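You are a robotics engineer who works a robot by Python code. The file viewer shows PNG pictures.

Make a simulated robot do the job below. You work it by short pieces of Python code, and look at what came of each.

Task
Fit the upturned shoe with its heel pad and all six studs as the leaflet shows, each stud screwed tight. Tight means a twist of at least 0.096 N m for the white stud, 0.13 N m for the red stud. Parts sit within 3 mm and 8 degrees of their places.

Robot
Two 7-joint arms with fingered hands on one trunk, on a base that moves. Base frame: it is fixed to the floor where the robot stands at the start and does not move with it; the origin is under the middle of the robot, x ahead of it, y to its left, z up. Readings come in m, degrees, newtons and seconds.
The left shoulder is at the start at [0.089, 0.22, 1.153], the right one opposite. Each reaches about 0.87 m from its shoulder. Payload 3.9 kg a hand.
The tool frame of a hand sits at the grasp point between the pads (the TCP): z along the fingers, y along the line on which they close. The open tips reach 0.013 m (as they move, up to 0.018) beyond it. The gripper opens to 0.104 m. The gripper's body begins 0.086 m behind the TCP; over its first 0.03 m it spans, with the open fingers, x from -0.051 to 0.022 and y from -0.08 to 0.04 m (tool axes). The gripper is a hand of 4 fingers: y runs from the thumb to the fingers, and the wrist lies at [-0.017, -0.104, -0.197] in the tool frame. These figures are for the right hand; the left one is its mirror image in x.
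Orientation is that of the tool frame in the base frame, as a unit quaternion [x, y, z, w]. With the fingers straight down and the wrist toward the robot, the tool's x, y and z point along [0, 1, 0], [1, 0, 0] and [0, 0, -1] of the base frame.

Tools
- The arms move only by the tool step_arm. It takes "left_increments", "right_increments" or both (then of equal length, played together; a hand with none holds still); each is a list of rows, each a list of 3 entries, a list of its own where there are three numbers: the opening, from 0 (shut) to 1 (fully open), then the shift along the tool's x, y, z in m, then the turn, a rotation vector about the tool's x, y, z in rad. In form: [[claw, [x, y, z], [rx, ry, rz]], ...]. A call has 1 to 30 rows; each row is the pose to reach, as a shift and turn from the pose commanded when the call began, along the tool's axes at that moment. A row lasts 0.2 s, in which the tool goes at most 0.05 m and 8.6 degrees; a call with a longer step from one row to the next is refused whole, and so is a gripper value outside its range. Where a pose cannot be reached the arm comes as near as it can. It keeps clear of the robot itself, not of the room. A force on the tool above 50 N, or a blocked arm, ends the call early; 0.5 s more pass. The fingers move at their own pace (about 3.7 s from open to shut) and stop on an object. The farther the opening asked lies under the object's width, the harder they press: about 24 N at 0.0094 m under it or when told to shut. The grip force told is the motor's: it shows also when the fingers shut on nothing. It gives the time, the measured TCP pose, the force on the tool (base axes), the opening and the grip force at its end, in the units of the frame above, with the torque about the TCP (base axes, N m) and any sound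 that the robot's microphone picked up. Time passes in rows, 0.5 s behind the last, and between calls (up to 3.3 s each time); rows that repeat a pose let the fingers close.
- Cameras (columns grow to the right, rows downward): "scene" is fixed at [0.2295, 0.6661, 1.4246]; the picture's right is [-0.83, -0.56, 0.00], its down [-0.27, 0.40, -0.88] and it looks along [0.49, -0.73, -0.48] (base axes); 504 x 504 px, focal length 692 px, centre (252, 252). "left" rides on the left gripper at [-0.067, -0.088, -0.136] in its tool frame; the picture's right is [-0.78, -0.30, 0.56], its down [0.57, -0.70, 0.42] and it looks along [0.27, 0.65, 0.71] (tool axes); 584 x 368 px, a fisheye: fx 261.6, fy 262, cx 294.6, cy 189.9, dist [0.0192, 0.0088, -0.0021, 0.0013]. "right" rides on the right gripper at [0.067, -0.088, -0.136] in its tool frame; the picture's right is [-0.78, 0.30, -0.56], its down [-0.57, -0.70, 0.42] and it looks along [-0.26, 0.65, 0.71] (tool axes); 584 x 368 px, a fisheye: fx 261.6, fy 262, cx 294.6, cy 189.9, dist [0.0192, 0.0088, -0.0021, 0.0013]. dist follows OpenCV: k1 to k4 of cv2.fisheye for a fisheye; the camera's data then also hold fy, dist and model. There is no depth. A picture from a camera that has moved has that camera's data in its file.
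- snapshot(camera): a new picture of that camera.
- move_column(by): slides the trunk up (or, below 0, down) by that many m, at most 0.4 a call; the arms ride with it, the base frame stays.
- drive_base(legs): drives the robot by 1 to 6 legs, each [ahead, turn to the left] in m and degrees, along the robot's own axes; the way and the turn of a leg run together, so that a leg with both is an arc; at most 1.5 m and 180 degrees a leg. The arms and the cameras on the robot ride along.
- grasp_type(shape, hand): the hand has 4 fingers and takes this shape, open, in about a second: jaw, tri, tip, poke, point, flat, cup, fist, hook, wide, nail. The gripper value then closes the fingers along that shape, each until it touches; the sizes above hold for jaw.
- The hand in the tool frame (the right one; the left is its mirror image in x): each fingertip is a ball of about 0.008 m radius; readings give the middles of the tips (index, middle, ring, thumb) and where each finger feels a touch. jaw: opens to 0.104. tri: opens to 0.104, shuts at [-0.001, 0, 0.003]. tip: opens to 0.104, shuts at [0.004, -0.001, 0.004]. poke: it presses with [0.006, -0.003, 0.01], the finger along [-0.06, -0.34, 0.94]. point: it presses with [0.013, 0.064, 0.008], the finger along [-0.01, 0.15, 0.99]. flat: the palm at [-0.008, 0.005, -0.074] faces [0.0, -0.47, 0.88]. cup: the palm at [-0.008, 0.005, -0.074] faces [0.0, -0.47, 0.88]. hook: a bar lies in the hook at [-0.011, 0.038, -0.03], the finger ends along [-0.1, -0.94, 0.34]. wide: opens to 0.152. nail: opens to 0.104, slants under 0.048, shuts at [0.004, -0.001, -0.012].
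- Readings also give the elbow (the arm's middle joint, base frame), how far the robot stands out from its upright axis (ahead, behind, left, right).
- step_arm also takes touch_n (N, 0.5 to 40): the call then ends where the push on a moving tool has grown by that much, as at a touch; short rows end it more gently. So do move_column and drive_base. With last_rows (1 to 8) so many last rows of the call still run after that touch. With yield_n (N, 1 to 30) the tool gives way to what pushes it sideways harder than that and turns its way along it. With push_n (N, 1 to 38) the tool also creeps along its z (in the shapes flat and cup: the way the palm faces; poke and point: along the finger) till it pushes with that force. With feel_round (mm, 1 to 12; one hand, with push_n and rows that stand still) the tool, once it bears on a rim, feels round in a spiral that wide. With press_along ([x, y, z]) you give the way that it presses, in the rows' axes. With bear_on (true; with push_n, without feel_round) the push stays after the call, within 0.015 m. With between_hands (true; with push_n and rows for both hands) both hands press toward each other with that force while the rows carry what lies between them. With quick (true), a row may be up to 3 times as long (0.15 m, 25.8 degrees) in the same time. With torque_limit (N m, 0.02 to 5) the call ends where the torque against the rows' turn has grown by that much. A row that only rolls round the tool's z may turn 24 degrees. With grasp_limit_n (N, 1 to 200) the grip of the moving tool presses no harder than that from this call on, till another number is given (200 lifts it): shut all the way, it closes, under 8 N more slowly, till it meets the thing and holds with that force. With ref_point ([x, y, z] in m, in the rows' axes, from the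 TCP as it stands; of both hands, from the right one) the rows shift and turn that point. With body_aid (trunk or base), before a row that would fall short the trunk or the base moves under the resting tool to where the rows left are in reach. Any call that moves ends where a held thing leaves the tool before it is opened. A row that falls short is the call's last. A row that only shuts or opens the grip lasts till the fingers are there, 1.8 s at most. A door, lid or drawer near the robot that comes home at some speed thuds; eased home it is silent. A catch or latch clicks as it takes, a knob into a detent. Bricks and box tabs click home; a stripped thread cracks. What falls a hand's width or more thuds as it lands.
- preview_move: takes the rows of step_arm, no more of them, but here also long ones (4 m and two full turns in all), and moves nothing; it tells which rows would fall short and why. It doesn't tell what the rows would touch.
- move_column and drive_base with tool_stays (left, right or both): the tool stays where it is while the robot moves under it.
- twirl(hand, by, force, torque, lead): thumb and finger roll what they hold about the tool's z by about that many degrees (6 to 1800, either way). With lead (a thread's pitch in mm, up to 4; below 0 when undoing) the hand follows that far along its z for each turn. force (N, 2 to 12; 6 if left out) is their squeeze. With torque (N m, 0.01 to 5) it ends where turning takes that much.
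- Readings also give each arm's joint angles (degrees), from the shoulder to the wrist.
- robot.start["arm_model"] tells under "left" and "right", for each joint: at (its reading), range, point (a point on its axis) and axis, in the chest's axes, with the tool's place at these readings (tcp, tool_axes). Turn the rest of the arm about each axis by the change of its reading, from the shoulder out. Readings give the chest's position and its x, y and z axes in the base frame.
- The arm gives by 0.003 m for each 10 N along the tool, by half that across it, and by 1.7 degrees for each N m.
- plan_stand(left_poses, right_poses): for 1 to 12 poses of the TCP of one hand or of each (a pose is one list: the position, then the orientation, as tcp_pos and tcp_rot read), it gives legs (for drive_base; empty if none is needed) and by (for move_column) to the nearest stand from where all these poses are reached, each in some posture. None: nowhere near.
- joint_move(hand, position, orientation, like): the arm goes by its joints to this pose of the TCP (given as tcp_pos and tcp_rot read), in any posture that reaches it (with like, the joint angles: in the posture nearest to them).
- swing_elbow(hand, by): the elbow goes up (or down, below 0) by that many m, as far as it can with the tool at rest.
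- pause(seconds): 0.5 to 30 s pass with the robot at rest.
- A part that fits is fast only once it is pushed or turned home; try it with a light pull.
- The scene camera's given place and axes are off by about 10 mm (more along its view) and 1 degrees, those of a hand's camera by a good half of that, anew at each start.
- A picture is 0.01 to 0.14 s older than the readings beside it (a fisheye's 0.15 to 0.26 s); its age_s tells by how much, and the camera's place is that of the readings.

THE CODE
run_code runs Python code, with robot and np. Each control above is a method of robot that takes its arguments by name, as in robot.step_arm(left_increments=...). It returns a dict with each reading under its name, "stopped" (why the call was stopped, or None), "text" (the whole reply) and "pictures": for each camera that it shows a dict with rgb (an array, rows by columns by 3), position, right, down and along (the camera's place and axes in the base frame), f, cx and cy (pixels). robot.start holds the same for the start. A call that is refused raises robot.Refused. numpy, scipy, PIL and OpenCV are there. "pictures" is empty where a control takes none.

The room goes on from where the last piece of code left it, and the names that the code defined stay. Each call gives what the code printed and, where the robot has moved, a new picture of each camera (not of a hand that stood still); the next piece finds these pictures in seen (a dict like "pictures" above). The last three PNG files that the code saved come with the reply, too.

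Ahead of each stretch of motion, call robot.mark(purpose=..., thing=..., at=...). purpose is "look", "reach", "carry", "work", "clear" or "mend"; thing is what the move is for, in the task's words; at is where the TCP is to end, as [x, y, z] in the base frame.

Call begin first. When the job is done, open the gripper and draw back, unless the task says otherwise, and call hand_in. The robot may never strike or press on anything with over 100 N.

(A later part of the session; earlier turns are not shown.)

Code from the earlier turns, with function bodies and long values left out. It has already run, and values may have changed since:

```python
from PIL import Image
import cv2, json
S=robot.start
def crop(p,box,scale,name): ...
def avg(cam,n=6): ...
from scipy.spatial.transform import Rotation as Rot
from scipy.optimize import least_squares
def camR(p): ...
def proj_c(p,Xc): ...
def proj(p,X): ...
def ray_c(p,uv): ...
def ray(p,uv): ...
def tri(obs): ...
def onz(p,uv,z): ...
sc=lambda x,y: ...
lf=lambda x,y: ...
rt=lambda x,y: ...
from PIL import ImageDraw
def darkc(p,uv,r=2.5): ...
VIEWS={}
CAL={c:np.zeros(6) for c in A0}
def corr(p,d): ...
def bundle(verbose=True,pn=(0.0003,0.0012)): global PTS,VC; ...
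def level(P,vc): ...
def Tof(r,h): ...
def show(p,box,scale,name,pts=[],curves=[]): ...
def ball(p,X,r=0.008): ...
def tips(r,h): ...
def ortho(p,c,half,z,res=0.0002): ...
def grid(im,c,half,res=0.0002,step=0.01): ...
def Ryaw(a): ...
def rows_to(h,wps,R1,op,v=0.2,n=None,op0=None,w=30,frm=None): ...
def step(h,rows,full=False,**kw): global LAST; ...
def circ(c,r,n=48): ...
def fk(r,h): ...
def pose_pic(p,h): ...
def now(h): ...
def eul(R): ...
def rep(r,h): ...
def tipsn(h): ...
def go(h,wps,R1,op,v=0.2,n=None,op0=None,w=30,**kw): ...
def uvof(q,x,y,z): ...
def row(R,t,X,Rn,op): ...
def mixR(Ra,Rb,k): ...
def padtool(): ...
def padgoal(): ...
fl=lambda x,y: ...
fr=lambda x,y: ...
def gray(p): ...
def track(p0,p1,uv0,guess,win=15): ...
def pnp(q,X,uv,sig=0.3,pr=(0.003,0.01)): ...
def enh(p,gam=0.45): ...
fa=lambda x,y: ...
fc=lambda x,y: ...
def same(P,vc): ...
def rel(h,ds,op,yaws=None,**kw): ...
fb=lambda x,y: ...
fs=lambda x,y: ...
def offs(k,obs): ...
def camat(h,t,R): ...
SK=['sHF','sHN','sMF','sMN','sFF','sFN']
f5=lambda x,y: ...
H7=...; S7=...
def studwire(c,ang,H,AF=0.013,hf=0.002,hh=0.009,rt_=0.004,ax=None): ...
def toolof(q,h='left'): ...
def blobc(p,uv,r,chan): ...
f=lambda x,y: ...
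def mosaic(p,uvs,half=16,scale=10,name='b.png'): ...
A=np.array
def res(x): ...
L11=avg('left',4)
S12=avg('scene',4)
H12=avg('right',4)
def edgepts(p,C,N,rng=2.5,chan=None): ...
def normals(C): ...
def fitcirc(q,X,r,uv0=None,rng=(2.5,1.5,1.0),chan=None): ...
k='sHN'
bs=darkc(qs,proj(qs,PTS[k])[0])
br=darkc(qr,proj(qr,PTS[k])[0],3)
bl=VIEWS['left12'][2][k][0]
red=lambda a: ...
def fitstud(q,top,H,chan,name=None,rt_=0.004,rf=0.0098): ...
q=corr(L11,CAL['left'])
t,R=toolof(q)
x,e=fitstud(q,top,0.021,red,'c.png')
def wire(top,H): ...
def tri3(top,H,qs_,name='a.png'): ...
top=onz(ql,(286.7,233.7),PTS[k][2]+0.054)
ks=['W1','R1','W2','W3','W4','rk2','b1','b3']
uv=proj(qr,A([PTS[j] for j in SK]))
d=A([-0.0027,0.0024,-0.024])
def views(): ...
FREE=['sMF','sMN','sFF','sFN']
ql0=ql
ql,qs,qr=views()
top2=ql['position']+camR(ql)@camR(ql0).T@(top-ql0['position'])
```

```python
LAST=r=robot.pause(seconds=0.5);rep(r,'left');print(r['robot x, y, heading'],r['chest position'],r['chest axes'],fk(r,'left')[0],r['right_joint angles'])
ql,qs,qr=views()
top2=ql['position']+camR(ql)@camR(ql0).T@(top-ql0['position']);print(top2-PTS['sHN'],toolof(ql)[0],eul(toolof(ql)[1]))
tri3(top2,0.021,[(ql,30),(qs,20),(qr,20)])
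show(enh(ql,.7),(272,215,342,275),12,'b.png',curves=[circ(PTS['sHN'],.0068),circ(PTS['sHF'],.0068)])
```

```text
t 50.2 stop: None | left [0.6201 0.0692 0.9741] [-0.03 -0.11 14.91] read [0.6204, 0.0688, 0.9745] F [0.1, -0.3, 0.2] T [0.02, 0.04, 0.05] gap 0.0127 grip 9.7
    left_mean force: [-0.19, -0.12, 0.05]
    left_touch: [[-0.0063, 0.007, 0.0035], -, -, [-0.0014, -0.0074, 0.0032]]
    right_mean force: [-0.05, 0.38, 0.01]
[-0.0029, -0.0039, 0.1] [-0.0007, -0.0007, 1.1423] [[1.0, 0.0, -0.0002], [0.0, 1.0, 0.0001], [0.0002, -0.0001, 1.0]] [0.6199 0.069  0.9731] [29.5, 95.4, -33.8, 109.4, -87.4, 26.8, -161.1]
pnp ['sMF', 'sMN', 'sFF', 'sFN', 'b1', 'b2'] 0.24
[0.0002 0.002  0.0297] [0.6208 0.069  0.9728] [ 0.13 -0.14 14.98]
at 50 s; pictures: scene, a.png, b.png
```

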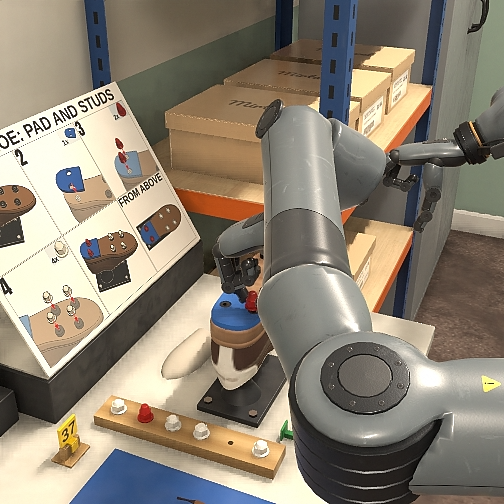

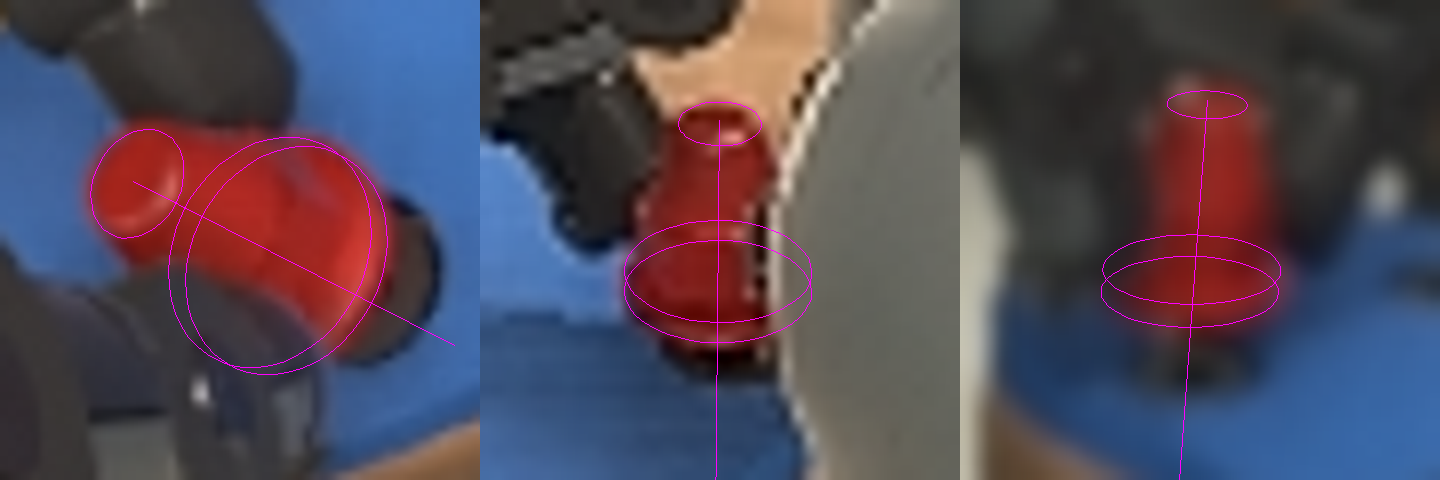

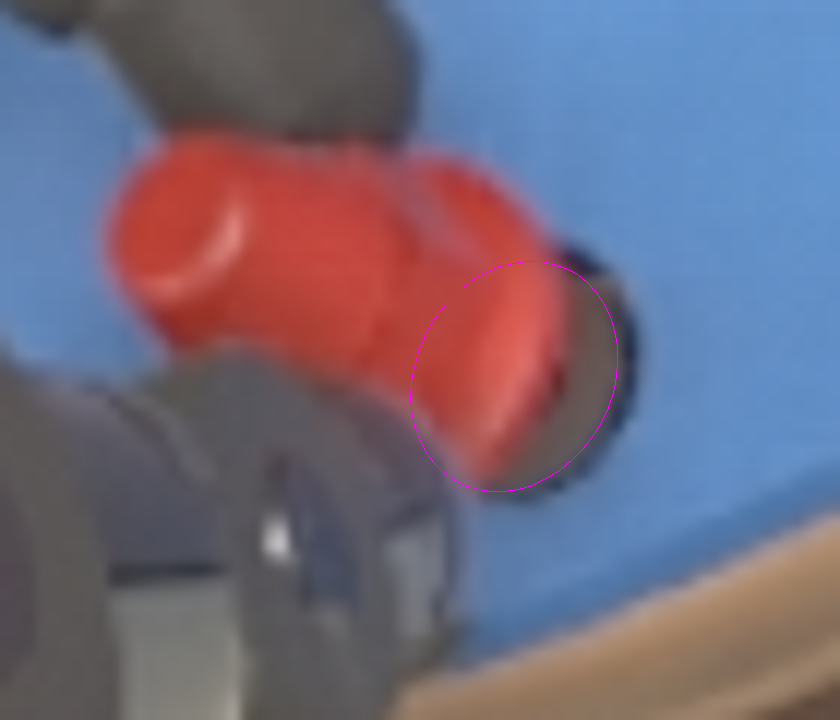

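```python
robot.mark(purpose='carry',thing='red stud',at=[0.6205,0.0673,0.967])
r=rel('left',[[-0.0003,-0.0017,-z] for z in (0.0003,0.0015,0.003,0.0045,0.006,0.0075,0.0087)],0.0,touch_n=2.0)
ql,qs,qr=views()
top2=ql['position']+camR(ql)@camR(ql0).T@(top-ql0['position']);print(top2-PTS['sHN'],toolof(ql)[0],eul(toolof(ql)[1]),fk(r,'left')[0])
tri3(top2,0.021,[(ql,30),(qs,20),(qr,20)])
```

```text
t 52.2 stop: stopped in row 7 (left hand): the force on the tool changed by as much as was asked; the commanded pose now lies on the row's line, as far along as the tool got | left [0.6203 0.0667 0.968 ] [-0.02 -0.05 14.94] read [0.6207, 0.0677, 0.9686] F [0.3, -0.2, 0.9] T [-0.01, -0.05, 0.02] gap 0.0121 grip 9.6
    left_touch: [[-0.0058, 0.0072, 0.003], -, -, [-0.0017, -0.0077, 0.0026]]
    left joints allow a turn about the tool's z of: [50.0, -100.0]
    stopped in row 7 (left hand): the force on the tool changed by as much as was asked; the commanded pose now lies on the row's line, as far along as the tool got
pnp ['sMF', 'sMN', 'sFF', 'sFN', 'b1', 'b2'] 0.39
[ 0.0002 -0.0005  0.0244] [0.6209 0.0664 0.9675] [ 0.07 -0.17 14.96] [0.6197 0.0661 0.9676]
at 52 s; pictures: scene, left, a.png
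```

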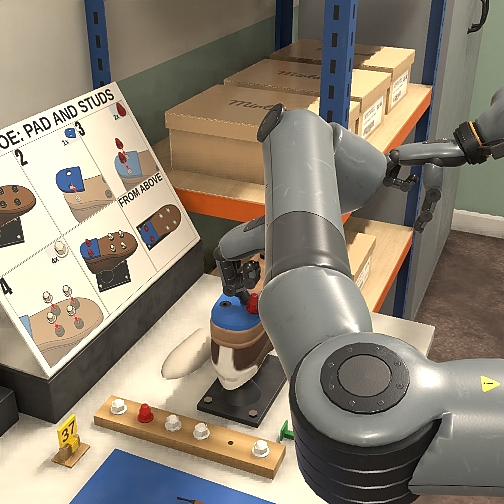

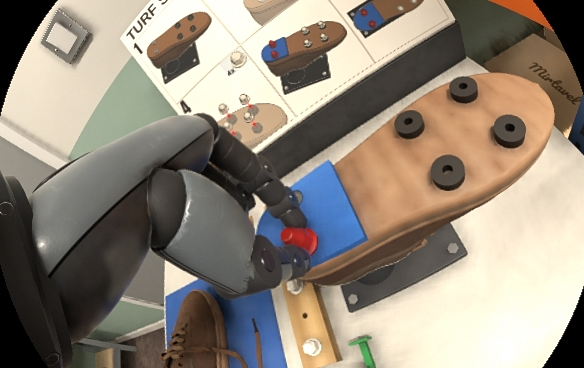

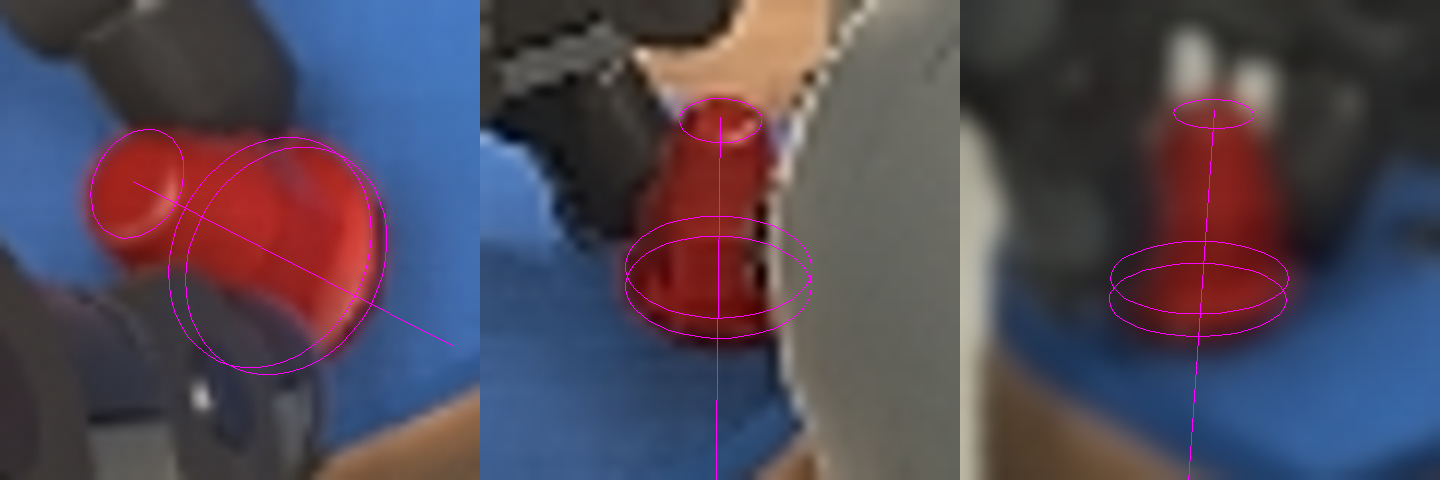

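```python
robot.mark(purpose='work',thing='red stud',at=[0.6205,0.0665,0.9645])
def tw(**kw):
    global LAST
    LAST=r=robot.twirl(hand='left',**kw);rep(r,'left');return r
r=tw(by=360,lead=1.5,force=6,torque=0.06)
print(r['left_fingertips'])
ql,qs,qr=views();print(toolof(ql)[0],eul(toolof(ql)[1]))
tri3(PTS['sHN']+[0,0,0.0244],0.021,[(ql,30),(qs,20),(qr,20)])
```

```text
t 94.8 stop: None | left [0.6194 0.0615 0.9672] [ 1.32 -0.36 13.99] read [0.6185, 0.0631, 0.9659] F [-0.2, -0.8, 0.4] T [0.02, 0.0, 0.04] gap 0.0206 grip 0.1
    left_mean force: [0.66, -0.04, 0.36]
    right_mean force: [0.11, 0.04, -0.14]
    fingers rolled: 360.0
    strokes: 7
[[-0.0087, 0.0181, 0.0053], [0.0107, -0.0034, -0.0471], [0.0299, -0.0069, -0.0545], [0.0005, -0.0197, 0.0031]]
pnp ['sMF', 'sMN', 'sFF', 'sFN', 'b1', 'b2'] 0.33
[0.6194 0.0621 0.9662] [ 1.34 -0.4  14.05]
at 95 s; pictures: scene, left, a.png
```

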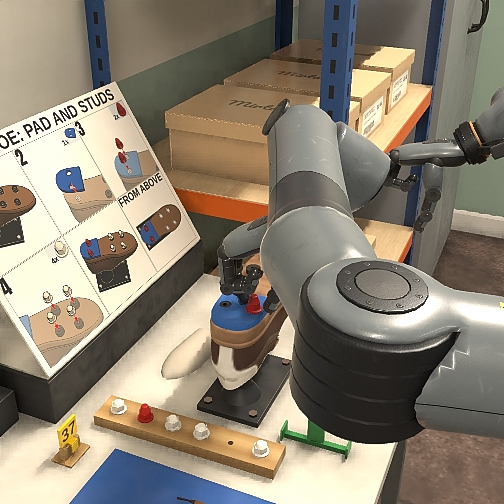

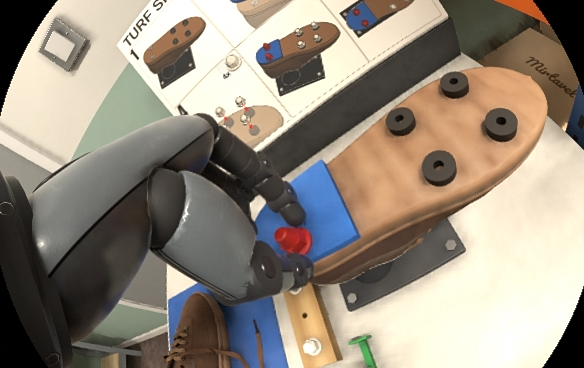

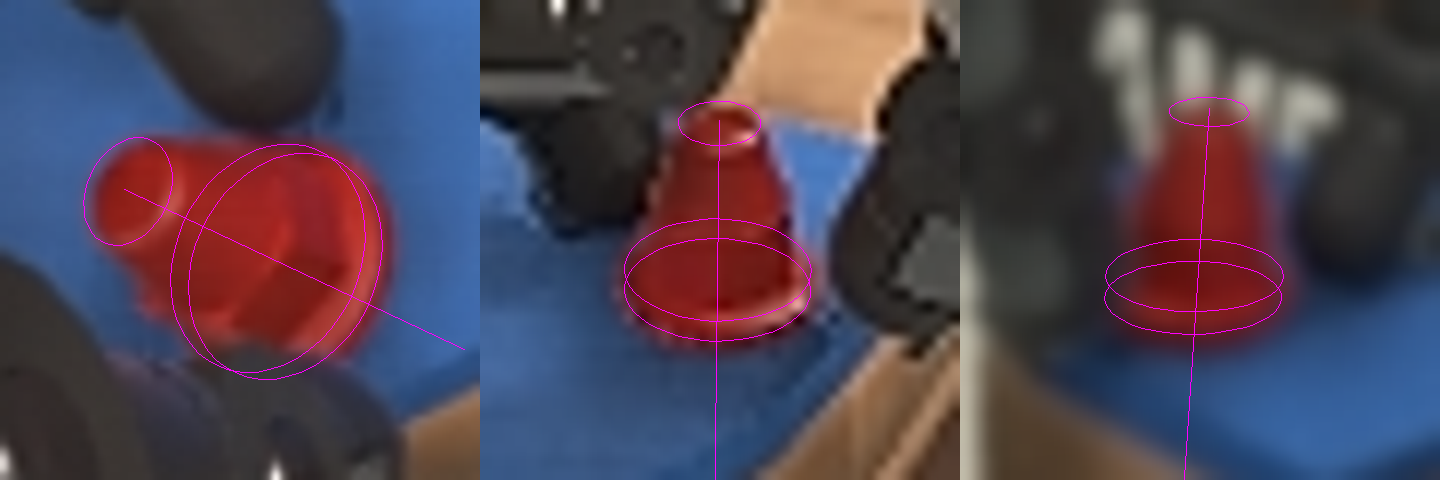

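```python
print(r['text']);print(fk(r,'left')[0],eul(fk(r,'left')[1]))
t,R=toolof(ql);print(R.T@(PTS['sHN']+[0,0,0.012]-t))
show(enh(ql,.7),(255,195,335,295),10,'a.png',curves=wire(PTS['sHN']+[0,0,0.0232],0.021)+[ball(ql,t+R@A(X)) for X in r['left_fingertips']])
```

```text
t: 94.8
left_tcp_pos: [0.6185, 0.0631, 0.9659]
left_tcp_rot: [0.615, 0.788, 0.01, -0.008]
left_wrist_force: [-0.2, -0.8, 0.4]
left_mean force: [0.66, -0.04, 0.36]
left_torque: [0.02, 0.0, 0.04]
left_finger_gap: 0.0206
left_gripper_force: 0.1
left_shape: tip
left_fingertips: [[-0.0087, 0.0181, 0.0053], [0.0107, -0.0034, -0.0471], [0.0299, -0.0069, -0.0545], [0.0005, -0.0197, 0.0031]]
left_joint angles: [82.6, 49.5, -68.7, 90.6, -122.8, 82.3, -107.0]
left_elbow: [0.345, 0.3493, 1.1822]
right_tcp_pos: [0.5731, -0.2473, 0.9839]
right_tcp_rot: [0.618, 0.762, 0.191, 0.003]
right_wrist_force: [-0.5, -0.5, -0.2]
right_mean force: [0.11, 0.04, -0.14]
right_torque: [-0.02, -0.03, 0.03]
right_finger_gap: 0.0766
right_gripper_force: 0.0
right_shape: tri
right_fingertips: [[0.0114, 0.0473, 0.004], [-0.0104, 0.0465, 0.0032], [-0.0299, -0.0067, -0.0544], [0.0004, -0.0486, 0.0031]]
right_joint angles: [29.2, 95.1, -34.1, 109.3, -88.0, 26.4, -160.9]
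right_elbow: [0.1385, -0.504, 1.1809]
trunk travel left (down, up): [-0.596, 0.344]
robot x, y, heading: [-0.0029, -0.0039, 0.1]
stands out: [0.667, 0.235, 0.416, 0.574]
chest position: [0.0001, 0.0004, 1.1465]
chest axes: [[1.0, 0.0001, -0.0002], [-0.0001, 1.0, 0.0001], [0.0002, -0.0001, 1.0]]
fingers rolled: 360.0
strokes: 7
[0.6194 0.0631 0.9669] [ 1.19 -0.34 13.99]
[0.0002 0.003  0.0035]
at 95 s; pictures: a.png
```

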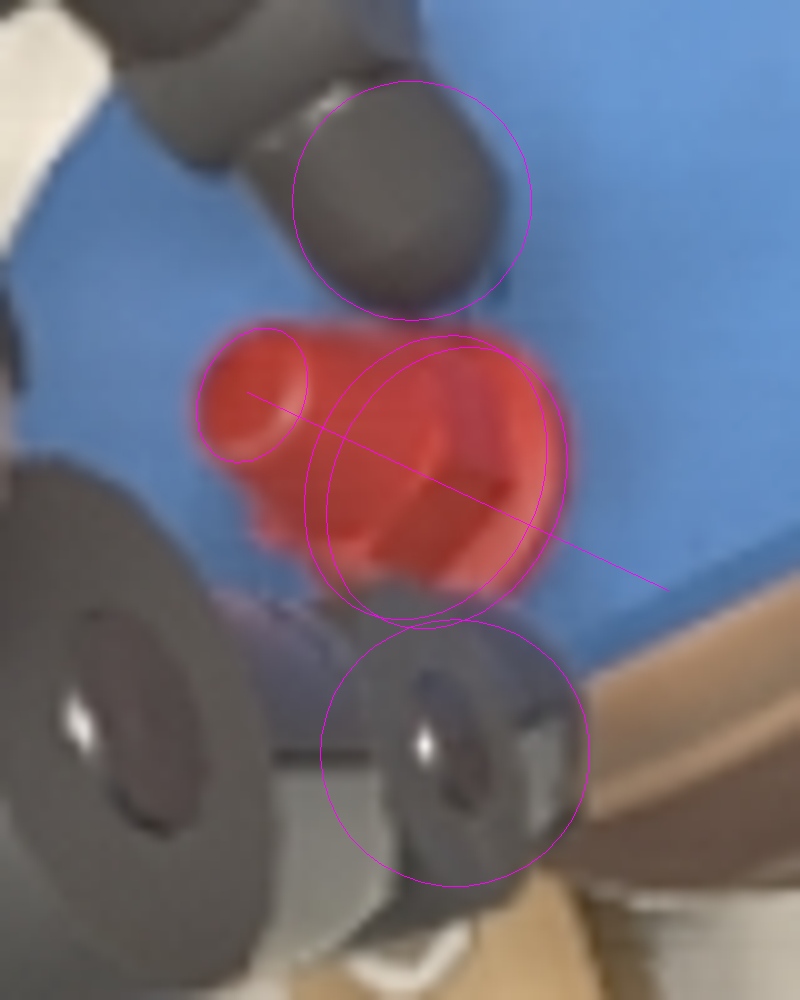

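```python
r=tw(by=360,lead=1.2,force=6,torque=0.06)
print(r['left_fingertips'],r['left_joint angles'])
ql,qs,qr=views();t,R=toolof(ql);print(t,eul(R),R.T@(PTS['sHN']+[0,0,0.012]-t))
tri3(PTS['sHN']+[0,0,0.022],0.021,[(ql,30),(qs,20),(qr,20)])
```

```text
t 138.2 stop: None | left [0.6171 0.0627 0.9662] [ 1.53 -0.75 13.18] read [0.6184, 0.0649, 0.9656] F [-0.3, -0.1, 0.8] T [0.0, 0.0, 0.01] gap 0.0206 grip 0.0
    left_mean force: [0.05, 0.08, 0.34]
    right_mean force: [0.06, -0.11, -0.13]
    fingers rolled: 360.0
    strokes: 7
[[-0.0087, 0.0181, 0.0053], [0.0111, -0.0034, -0.0474], [0.0299, -0.0069, -0.0545], [-0.0006, -0.0186, 0.0027]] [87.0, 50.7, -74.9, 90.8, -119.7, 78.8, -105.6]
pnp ['sMF', 'sMN', 'sFF', 'sFN', 'b1', 'b2'] 0.28
[0.6191 0.0625 0.9651] [ 1.55 -0.88 13.13] [-0.0002  0.0032  0.0024]
at 138 s; pictures: scene, a.png
```

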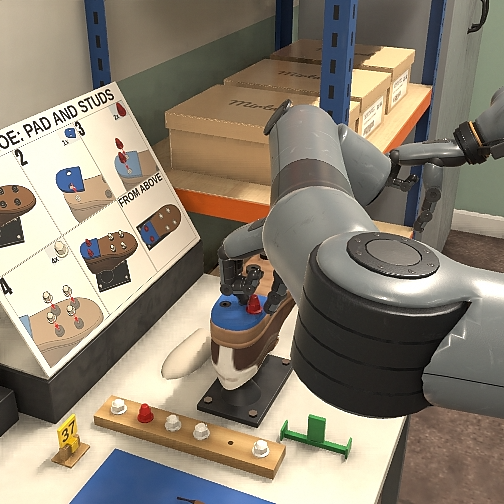

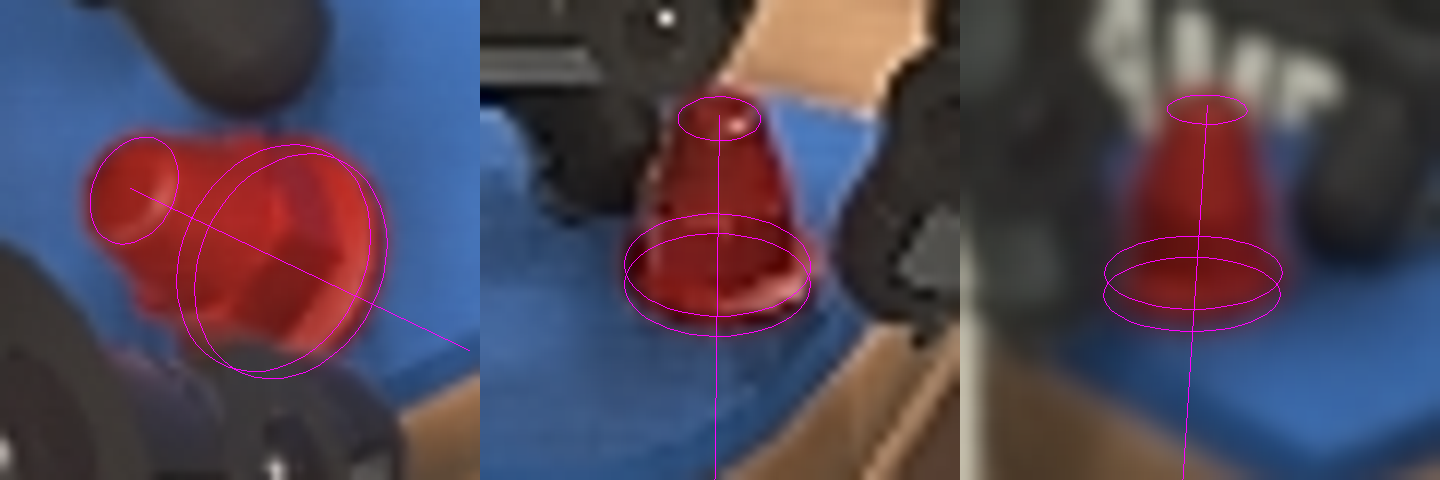

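```python
def height(ql,k,H,chan,h0):
    """height of the stud's top over the socket, from the outer arcs in the left picture"""
    def model(h): return [proj(ql,circ(PTS[k]+[0,0,h-0.0004],0.0043 if H>0.02 else 0.0046,73))[:-1],proj(ql,circ(PTS[k]+[0,0,h-H+0.0002],0.0099,73))[:-1]]
    u=(proj(ql,PTS[k]+[0,0,h0])-proj(ql,PTS[k]))[0];u/=np.linalg.norm(u);out=[]
    for i,sg in ((0,1),(1,-1)):
        h=h0
        for g in (2.5,1.5):
            C=model(h)[i];N=normals(C);m=sg*(N@u)>0.7;d,w=edgepts(ql,C[m],N[m],g,chan)
            J=((model(h+0.001)[i]-C)[m]*N[m]).sum(1);h+=0.001*np.median(d/J)
        out.append(round(h*1000,2))
    return out,round(np.mean(out),2)
print(height(ql,'sHN',0.021,red,0.0225));Sprev=qs
r=tw(by=1080,lead=0.45,force=6,torque=0.18)
print(r['left_fingertips'],r['left_joint angles'])
ql,qs,qr=views();t,R=toolof(ql);print(t,eul(R),R.T@(PTS['sHN']+[0,0,0.012]-t))
print(height(ql,'sHN',0.021,red,0.0215))
tri3(PTS['sHN']+[0,0,0.021],0.021,[(ql,30),(qs,20),(qr,20)])
```

```text
([np.float64(22.73), np.float64(22.17)], np.float64(22.45))
t 200.9 stop: None | left [0.6203 0.0614 0.9661] [  3.49   0.5  -17.02] read [0.621, 0.0622, 0.9659] F [-0.5, -0.8, -0.5] T [0.02, 0.03, 0.02] gap 0.0151 grip 0.0
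    left_mean force: [-0.69, -1.11, -0.66]
    right_mean force: [0.12, -0.02, 0.02]
    fingers rolled: 630.0
    strokes: 11
[[-0.0077, 0.0133, 0.0041], [0.0112, -0.0035, -0.0558], [0.0305, -0.0042, -0.0641], [0.0007, -0.0153, 0.0026]] [85.8, 57.3, -76.7, 91.0, -107.7, 59.7, -139.6]
pnp ['sMF', 'sMN', 'sFF', 'sFN', 'b1', 'b2'] 0.11
[0.6204 0.0628 0.9663] [  3.55   0.43 -16.96] [0.0007 0.0017 0.0036]
([np.float64(21.59), np.float64(20.66)], np.float64(21.12))
at 201 s; pictures: scene, left, a.png
```

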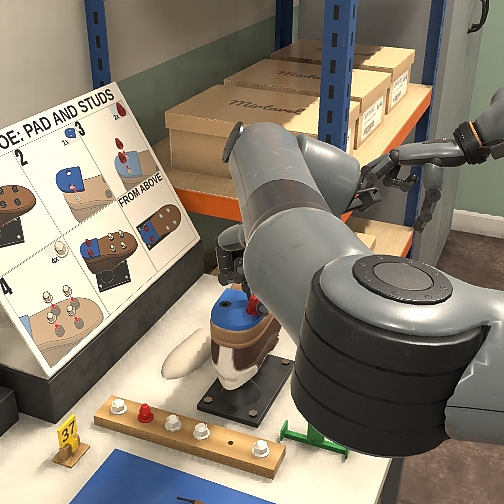

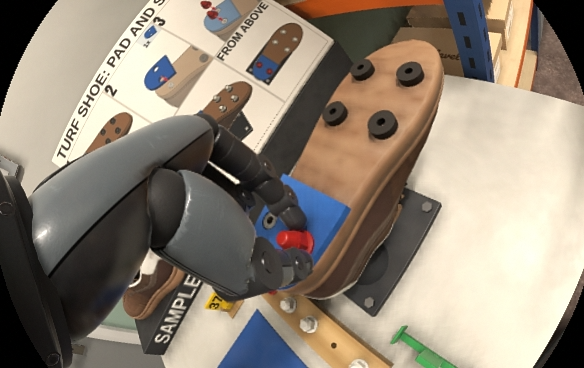

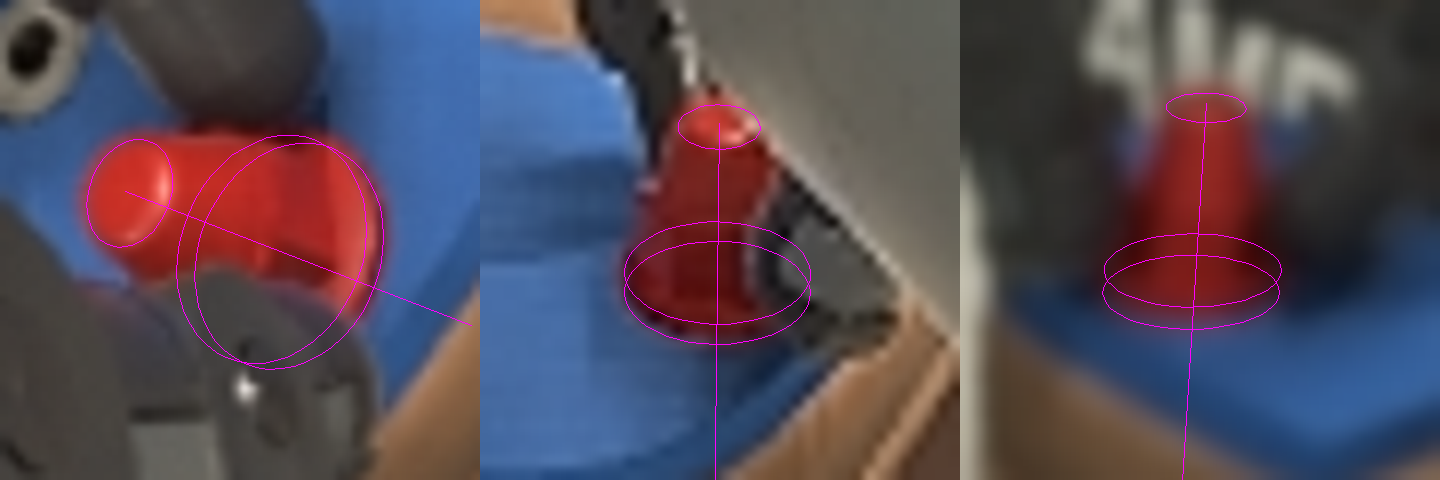

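```python
print(r['text']);print([k for k in r if k not in S])
```

```text
t: 200.9
left_tcp_pos: [0.621, 0.0622, 0.9659]
left_tcp_rot: [0.804, 0.594, 0.022, -0.021]
left_wrist_force: [-0.5, -0.8, -0.5]
left_mean force: [-0.69, -1.11, -0.66]
left_torque: [0.02, 0.03, 0.02]
left_finger_gap: 0.0151
left_gripper_force: 0.0
left_shape: tip
left_fingertips: [[-0.0077, 0.0133, 0.0041], [0.0112, -0.0035, -0.0558], [0.0305, -0.0042, -0.0641], [0.0007, -0.0153, 0.0026]]
left_joint angles: [85.8, 57.3, -76.7, 91.0, -107.7, 59.7, -139.6]
left_elbow: [0.3333, 0.3779, 1.2046]
right_tcp_pos: [0.5732, -0.2472, 0.9839]
right_tcp_rot: [0.618, 0.762, 0.191, 0.003]
right_wrist_force: [0.5, 0.0, 0.2]
right_mean force: [0.12, -0.02, 0.02]
right_torque: [0.02, -0.01, -0.02]
right_finger_gap: 0.0766
right_gripper_force: 0.0
right_shape: tri
right_fingertips: [[0.0114, 0.0473, 0.004], [-0.0104, 0.0465, 0.0032], [-0.0299, -0.0067, -0.0544], [0.0004, -0.0486, 0.0031]]
right_joint angles: [29.2, 95.1, -34.1, 109.3, -88.0, 26.4, -160.9]
right_elbow: [0.1385, -0.504, 1.1809]
trunk travel left (down, up): [-0.6, 0.34]
robot x, y, heading: [-0.0029, -0.0039, 0.1]
stands out: [0.669, 0.235, 0.449, 0.574]
chest position: [0.0001, 0.0004, 1.1465]
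chest axes: [[1.0, 0.0002, -0.0002], [-0.0002, 1.0, 0.0001], [0.0002, -0.0001, 1.0]]
fingers rolled: 630.0
strokes: 11
['left_mean force', 'right_mean force', 'fingers rolled', 'strokes']
at 201 s; pictures: none, as the robot has not moved
```

```python
def unwrap(q,base,r=0.0072,name=None,h=(0.0,0.014)):
    """the hexagon's sides laid flat: columns are azimuth"""
    d=q['position']-base;a0=np.degrees(np.arctan2(d[1],d[0]));a0=10*round(a0/10)
    az=np.radians(a0+np.arange(-90,90,0.2));zz=np.linspace(h[1],h[0],200);AZ,ZZ=np.meshgrid(az,zz)
    uv=proj(q,base+np.c_[r*np.cos(AZ.ravel()),r*np.sin(AZ.ravel()),ZZ.ravel()])-.5
    im=cv2.remap(np.clip(q['rgb'],0,255).astype(np.uint8),uv[:,0].reshape(AZ.shape).astype(np.float32),uv[:,1].reshape(AZ.shape).astype(np.float32),cv2.INTER_CUBIC)
    im=Image.fromarray(im);dr=ImageDraw.Draw(im)
    for a in range(-90,90,10): dr.line([(a+90)*5,185,(a+90)*5,200],fill=(0,255,0));dr.text(((a+90)*5+2,188),'%d'%((a0+a)%360),fill=(0,255,0))
    if name: im.save(name)
    return A(im)
Image.fromarray(np.vstack([unwrap(ql,PTS['sHN']),unwrap(qs,PTS['sHN']),unwrap(VC['left9'],PTS['R2']-[0,0,0.021])])).save('a.png')
show(enh(ql,.7),(260,205,330,285),11,'b.png')
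```

```text
at 201 s; pictures: a.png, b.png
```

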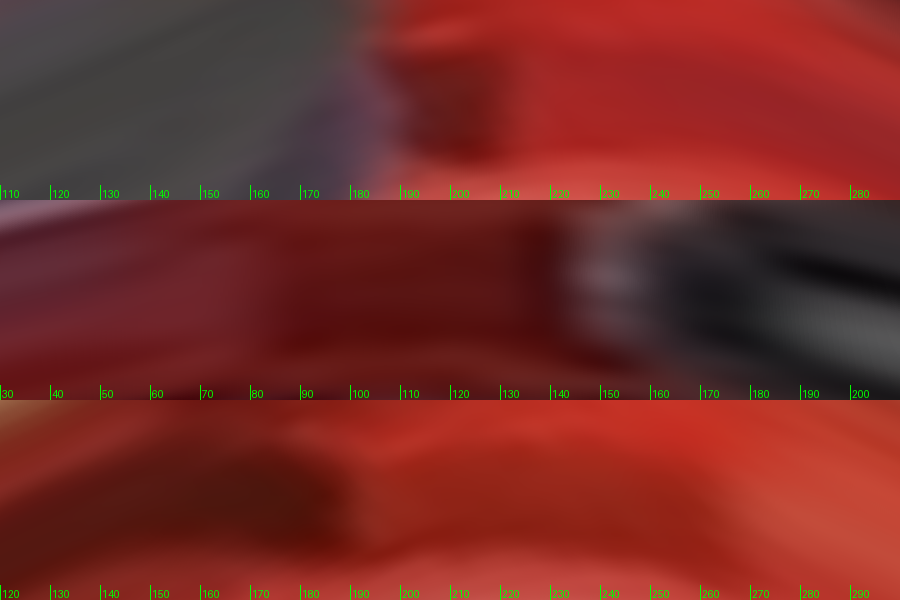

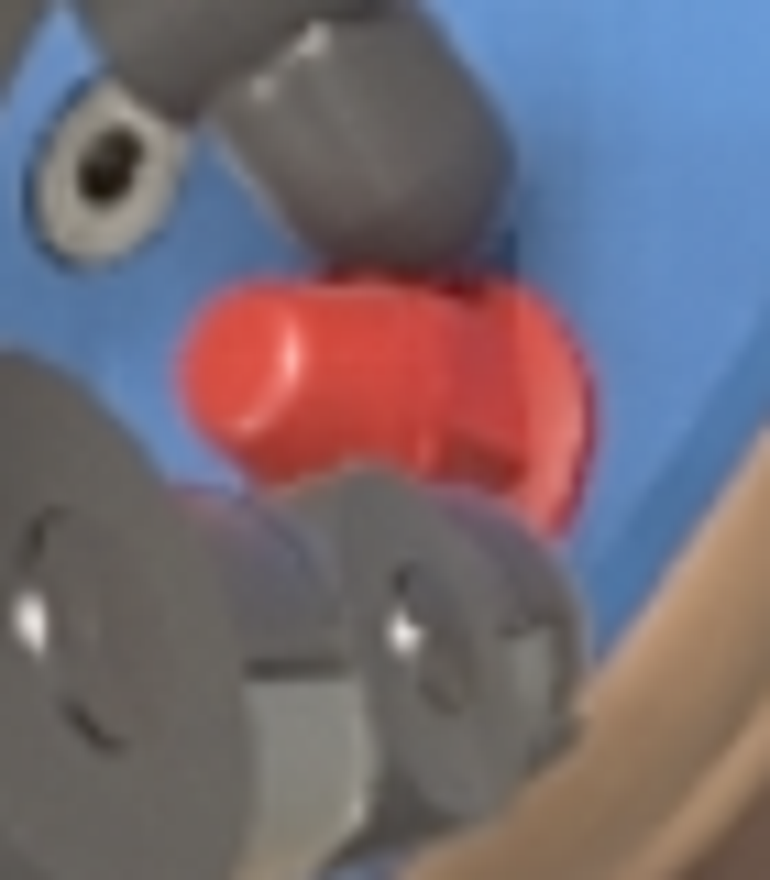

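```python
PC=A([-0.004,0.0,0.0])
def regrip(k,psi,zoff=0.0133,frm=None):
    Rg=Ryaw(psi);Xg=PTS[k]+[0,0,zoff]-Rg@PC
    rows=rows_to('left',[Xg],Rg,0.2,frm=frm,w=35);rows+=[rows[-1],[0.0,rows[-1][1],rows[-1][2]]]
    return step('left',rows,grasp_limit_n=200)
r=regrip('sHN',8,frm=toolof(ql));print(r['left_fingertips'])
ql,qs,qr=views();t,R=toolof(ql);print(t,eul(R),R.T@(PTS['sHN']+[0,0,0.012]-t));qa=ql;sa=qs
r=step('left',[[0,[0,0,0],[0,0,np.radians(1.5*i)]] for i in range(1,25)],torque_limit=0.18,ref_point=PC.tolist());print(r['left_fingertips'])
ql,qs,qr=views();t,R=toolof(ql);print(t,eul(R),R.T@(PTS['sHN']+[0,0,0.012]-t))
Image.fromarray(np.vstack([unwrap(q_,PTS['sHN']) for q_ in (qa,ql,sa,qs)])).save('a.png')
Image.fromarray(np.hstack([show(enh(q_,.7),(260,205,330,285),9,None) for q_ in (qa,ql)])).save('b.png')
```

```text
t 203.7 stop: None | left [0.6213 0.0646 0.9643] [0.03 0.07 8.07] read [0.6218, 0.0635, 0.9648] F [0.5, -3.2, 0.3] T [0.0, -0.11, 0.03] gap 0.0078 grip 24.1
    left_mean force: [0.62, -1.02, 1.56]
    left_touch: [[-0.0055, 0.0057, 0.0054], -, -, [0.0026, -0.0068, 0.0025]]
    right_mean force: [-0.27, -0.12, -0.14]
    left joints allow a turn about the tool's z of: [40.0, -110.0]
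[[-0.0082, 0.0092, 0.0041], [0.0114, -0.0027, -0.0514], [0.0305, -0.0074, -0.0592], [0.0051, -0.0117, 0.0017]]
pnp ['sMF', 'sMN', 'sFF', 'sFN', 'b1', 'b2'] 0.32
[0.6218 0.0646 0.9644] [ 0.08 -0.04  8.15] [-0.0016  0.0003  0.0016]
t 208.9 stop: None | left [0.6236 0.0656 0.9662] [ -0.19   0.15 -27.97] read [0.6252, 0.0657, 0.965] F [-1.2, -0.4, -0.3] T [0.0, 0.01, 0.03] gap 0.0072 grip 23.8
    left_touch: [[-0.007, 0.0061, 0.0043], -, -, [-0.0028, -0.0091, 0.0029]]
    left joints allow a turn about the tool's z of: [0.0, -140.0]
[[-0.0081, 0.0093, 0.0045], [0.0112, -0.0025, -0.0571], [0.0298, -0.0046, -0.0651], [-0.0022, -0.0141, 0.0029]]
pnp ['sMN', 'sFF', 'sFN', 'b1', 'b2'] 0.35
[0.6244 0.0663 0.9648] [ -0.35   0.28 -27.56] [-0.0038 -0.0004  0.002 ]
at 209 s; pictures: scene, left, a.png, b.png
```

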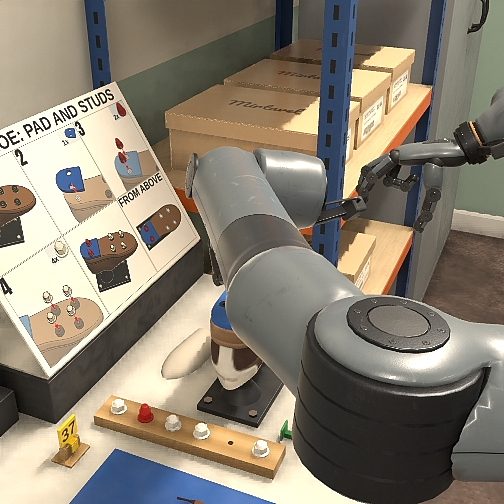

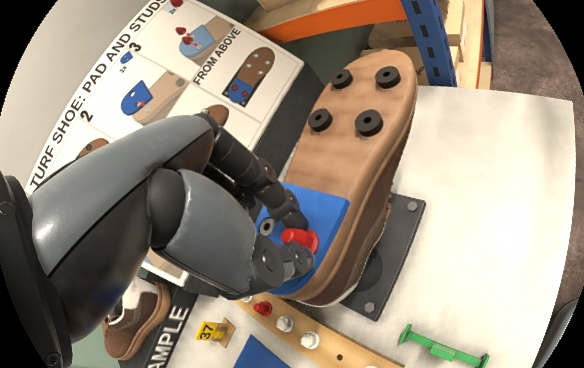

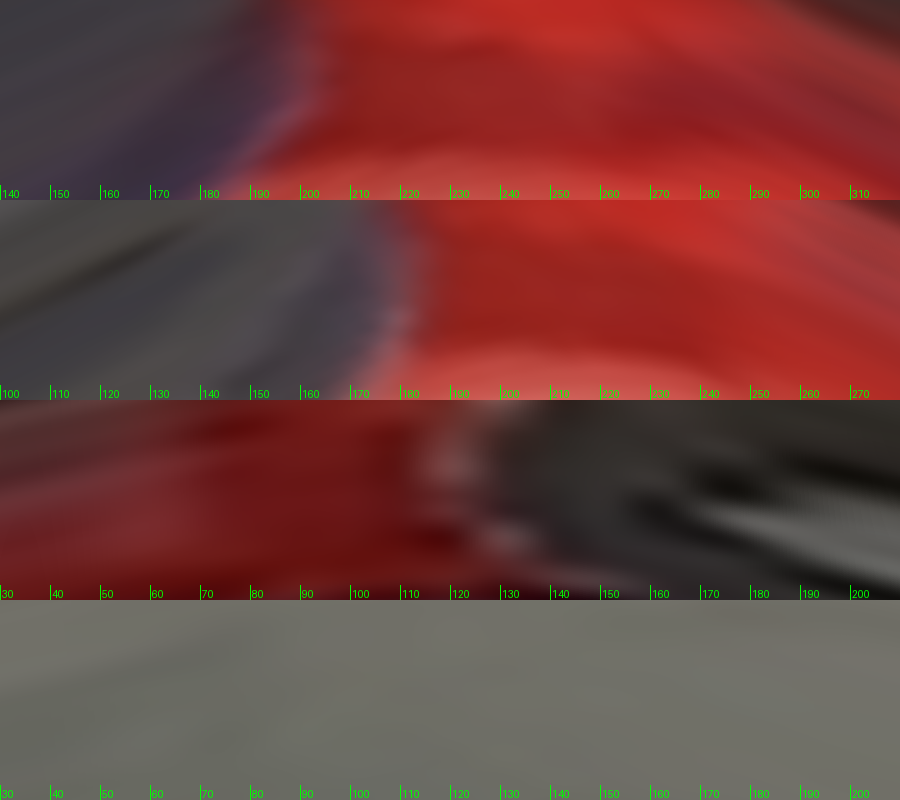

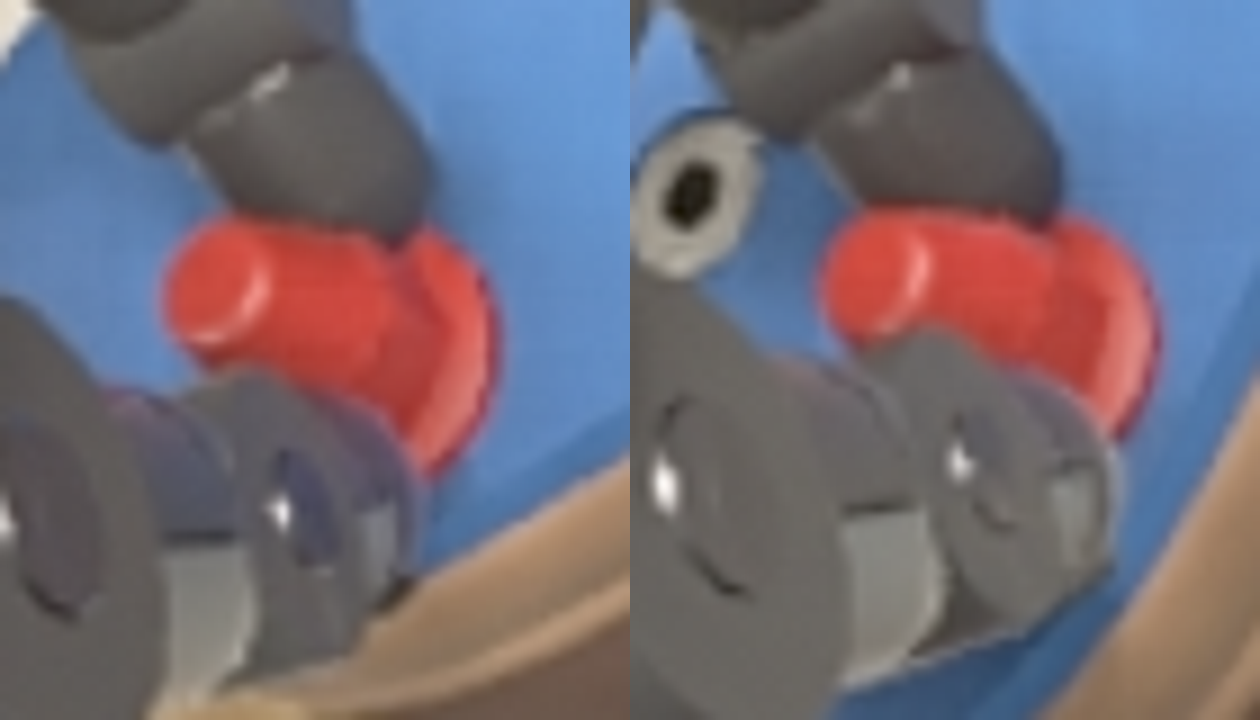

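```python
pv=robot.preview_move(left_increments=[[0,[0,0,0],[0,0,0]]]);print(list(pv.keys()))
def meanT(n=5):
    global LAST
    rs=[robot.pause(seconds=0.5) for i in range(n)];LAST=rs[-1]
    T=A([x['left_torque'] for x in rs]);F=A([x['left_mean force'] for x in rs]);print('Tz',T[:,2],'T',T.mean(0),'F',F.mean(0));return T.mean(0),F.mean(0)
meanT(4);print(LAST['left_fingertips'],LAST.get('left_touch'))
ql,qs,qr=views();print(height(ql,'sHN',0.021,red,0.0212))
unwrap(ql,PTS['sHN'],name='a.png')
```

```text
['stopped', 'text', 'every row is in reach', 'left fingertips at the last pose, as now bent (base frame)', 'pictures']
Tz [0.02 0.05 0.   0.05] T [-0.0075 -0.02    0.03  ] F [-2.2025 -1.4625 -0.1025]
[[-0.0081, 0.0093, 0.0045], [0.0112, -0.0025, -0.0571], [0.0298, -0.0046, -0.0651], [0.0, -0.0143, 0.0032]] [[-0.0067, 0.0065, 0.0034], None, None, [-0.0018, -0.0091, 0.0026]]
pnp ['sMN', 'sFF', 'sFN', 'b1', 'b2'] 0.17
([np.float64(21.57), np.float64(20.73)], np.float64(21.15))
at 211 s; pictures: scene, a.png
```

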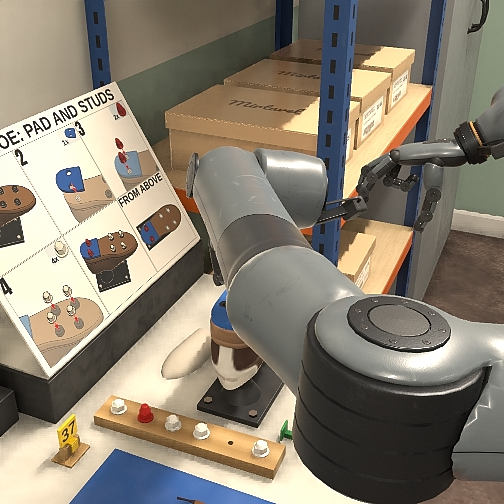

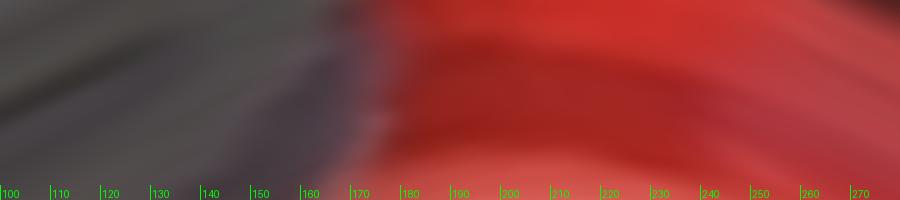

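```python
def back(deg,shift=(0,0,0)):
    n=max(2,int(np.ceil(abs(deg)/15)))+1;rows=[[0.19,[0,0,0],[0,0,0]]]
    for i in range(1,n+1):
        u=i/n;u=3*u*u-2*u**3;rows.append([0.19,(A(shift)*u).tolist(),[0,0,-np.radians(deg)*u]])
    rows+=[rows[-1],[0.0,rows[-1][1],rows[-1][2]]]
    return rows
def ratchet_back(deg,shift=(0,0,0)):
    rows=back(deg,shift)
    try: return step('left',rows,ref_point=PC.tolist(),grasp_limit_n=200)
    except robot.Refused as ex:
        print('refused',str(ex)[:150]);n=int(np.ceil(abs(deg)/8.3))
        rows=[[0.19,[0,0,0],[0,0,0]]]+[[0.19,(A(shift)*i/n).tolist(),[0,0,-np.radians(deg)*i/n]] for i in range(1,n+1)]
        rows+=[rows[-1],[0.0,rows[-1][1],rows[-1][2]]]
        return step('left',rows,ref_point=PC.tolist(),grasp_limit_n=200)
def turn(deg,lim,per=3):
    n=int(np.ceil(deg/per))
    return step('left',[[0,[0,0,0],[0,0,np.radians(deg*i/n)]] for i in range(1,n+1)],torque_limit=lim,ref_point=PC.tolist())
def look(k):
    ql,qs,qr=views();t,R=toolof(ql);print('  tool',t,eul(R),'stud in tool',R.T@(PTS[k]+[0,0,0.010]-t),'tips',LAST['left_fingertips'][0],LAST['left_fingertips'][3]);return ql
def pair(qq,k):
    Image.fromarray(np.vstack([unwrap(q_,PTS[k]) for q_ in qq])).save('a.png')
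    Image.fromarray(np.hstack([show(enh(q_,.7),(260,205,330,285),min(9,20//len(qq)),None) for q_ in qq])).save('b.png')
k='sHN'
r=ratchet_back(60,(0,0,0.0007));qa=look(k)
r=turn(60,0.16);qb=look(k);pair([qa,qb],k)
```

```text
t 214.8 stop: None | left [0.62   0.0648 0.9657] [-0.1  -0.03 32.45] read [0.6225, 0.0656, 0.9653] F [3.8, -2.8, 2.8] T [0.02, -0.08, 0.1] gap 0.0043 grip 24.2
    left_mean force: [2.01, -0.89, 3.7]
    left_touch: [[-0.0049, 0.0055, 0.0047], -, -, [0.0026, -0.0075, 0.0016]]
    right_mean force: [0.13, 0.02, 0.04]
    left joints allow a turn about the tool's z of: [60.0, -90.0]
pnp ['sMF', 'sMN', 'sFF', 'sFN', 'b1', 'b2'] 0.27
  tool [0.6213 0.0654 0.9649] [-0.16 -0.16 32.49] stud in tool [-0.0024 -0.0005  0.0042] tips [-0.0068, 0.009, 0.0045] [0.0045, -0.0124, 0.0019]
t 219.2 stop: None | left [0.6245 0.066  0.9665] [ -0.1    0.13 -27.74] read [0.6238, 0.0663, 0.9669] F [2.0, 0.3, 3.1] T [-0.06, -0.07, 0.06] gap 0.0036 grip 23.9
    left_touch: [[-0.0067, 0.0065, 0.0062], -, -, [-0.0016, -0.0088, 0.0026]]
    left joints allow a turn about the tool's z of: [0.0, -140.0]
pnp ['sMN', 'sFF', 'sFN', 'b1', 'b2'] 0.79
  tool [0.6251 0.0668 0.9652] [ -0.54  -0.09 -25.97] stud in tool [-0.0045 -0.0009  0.0045] tips [-0.0079, 0.0095, 0.005] [-0.0007, -0.0135, 0.0034]
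at 219 s; pictures: scene, left, a.png, b.png
```

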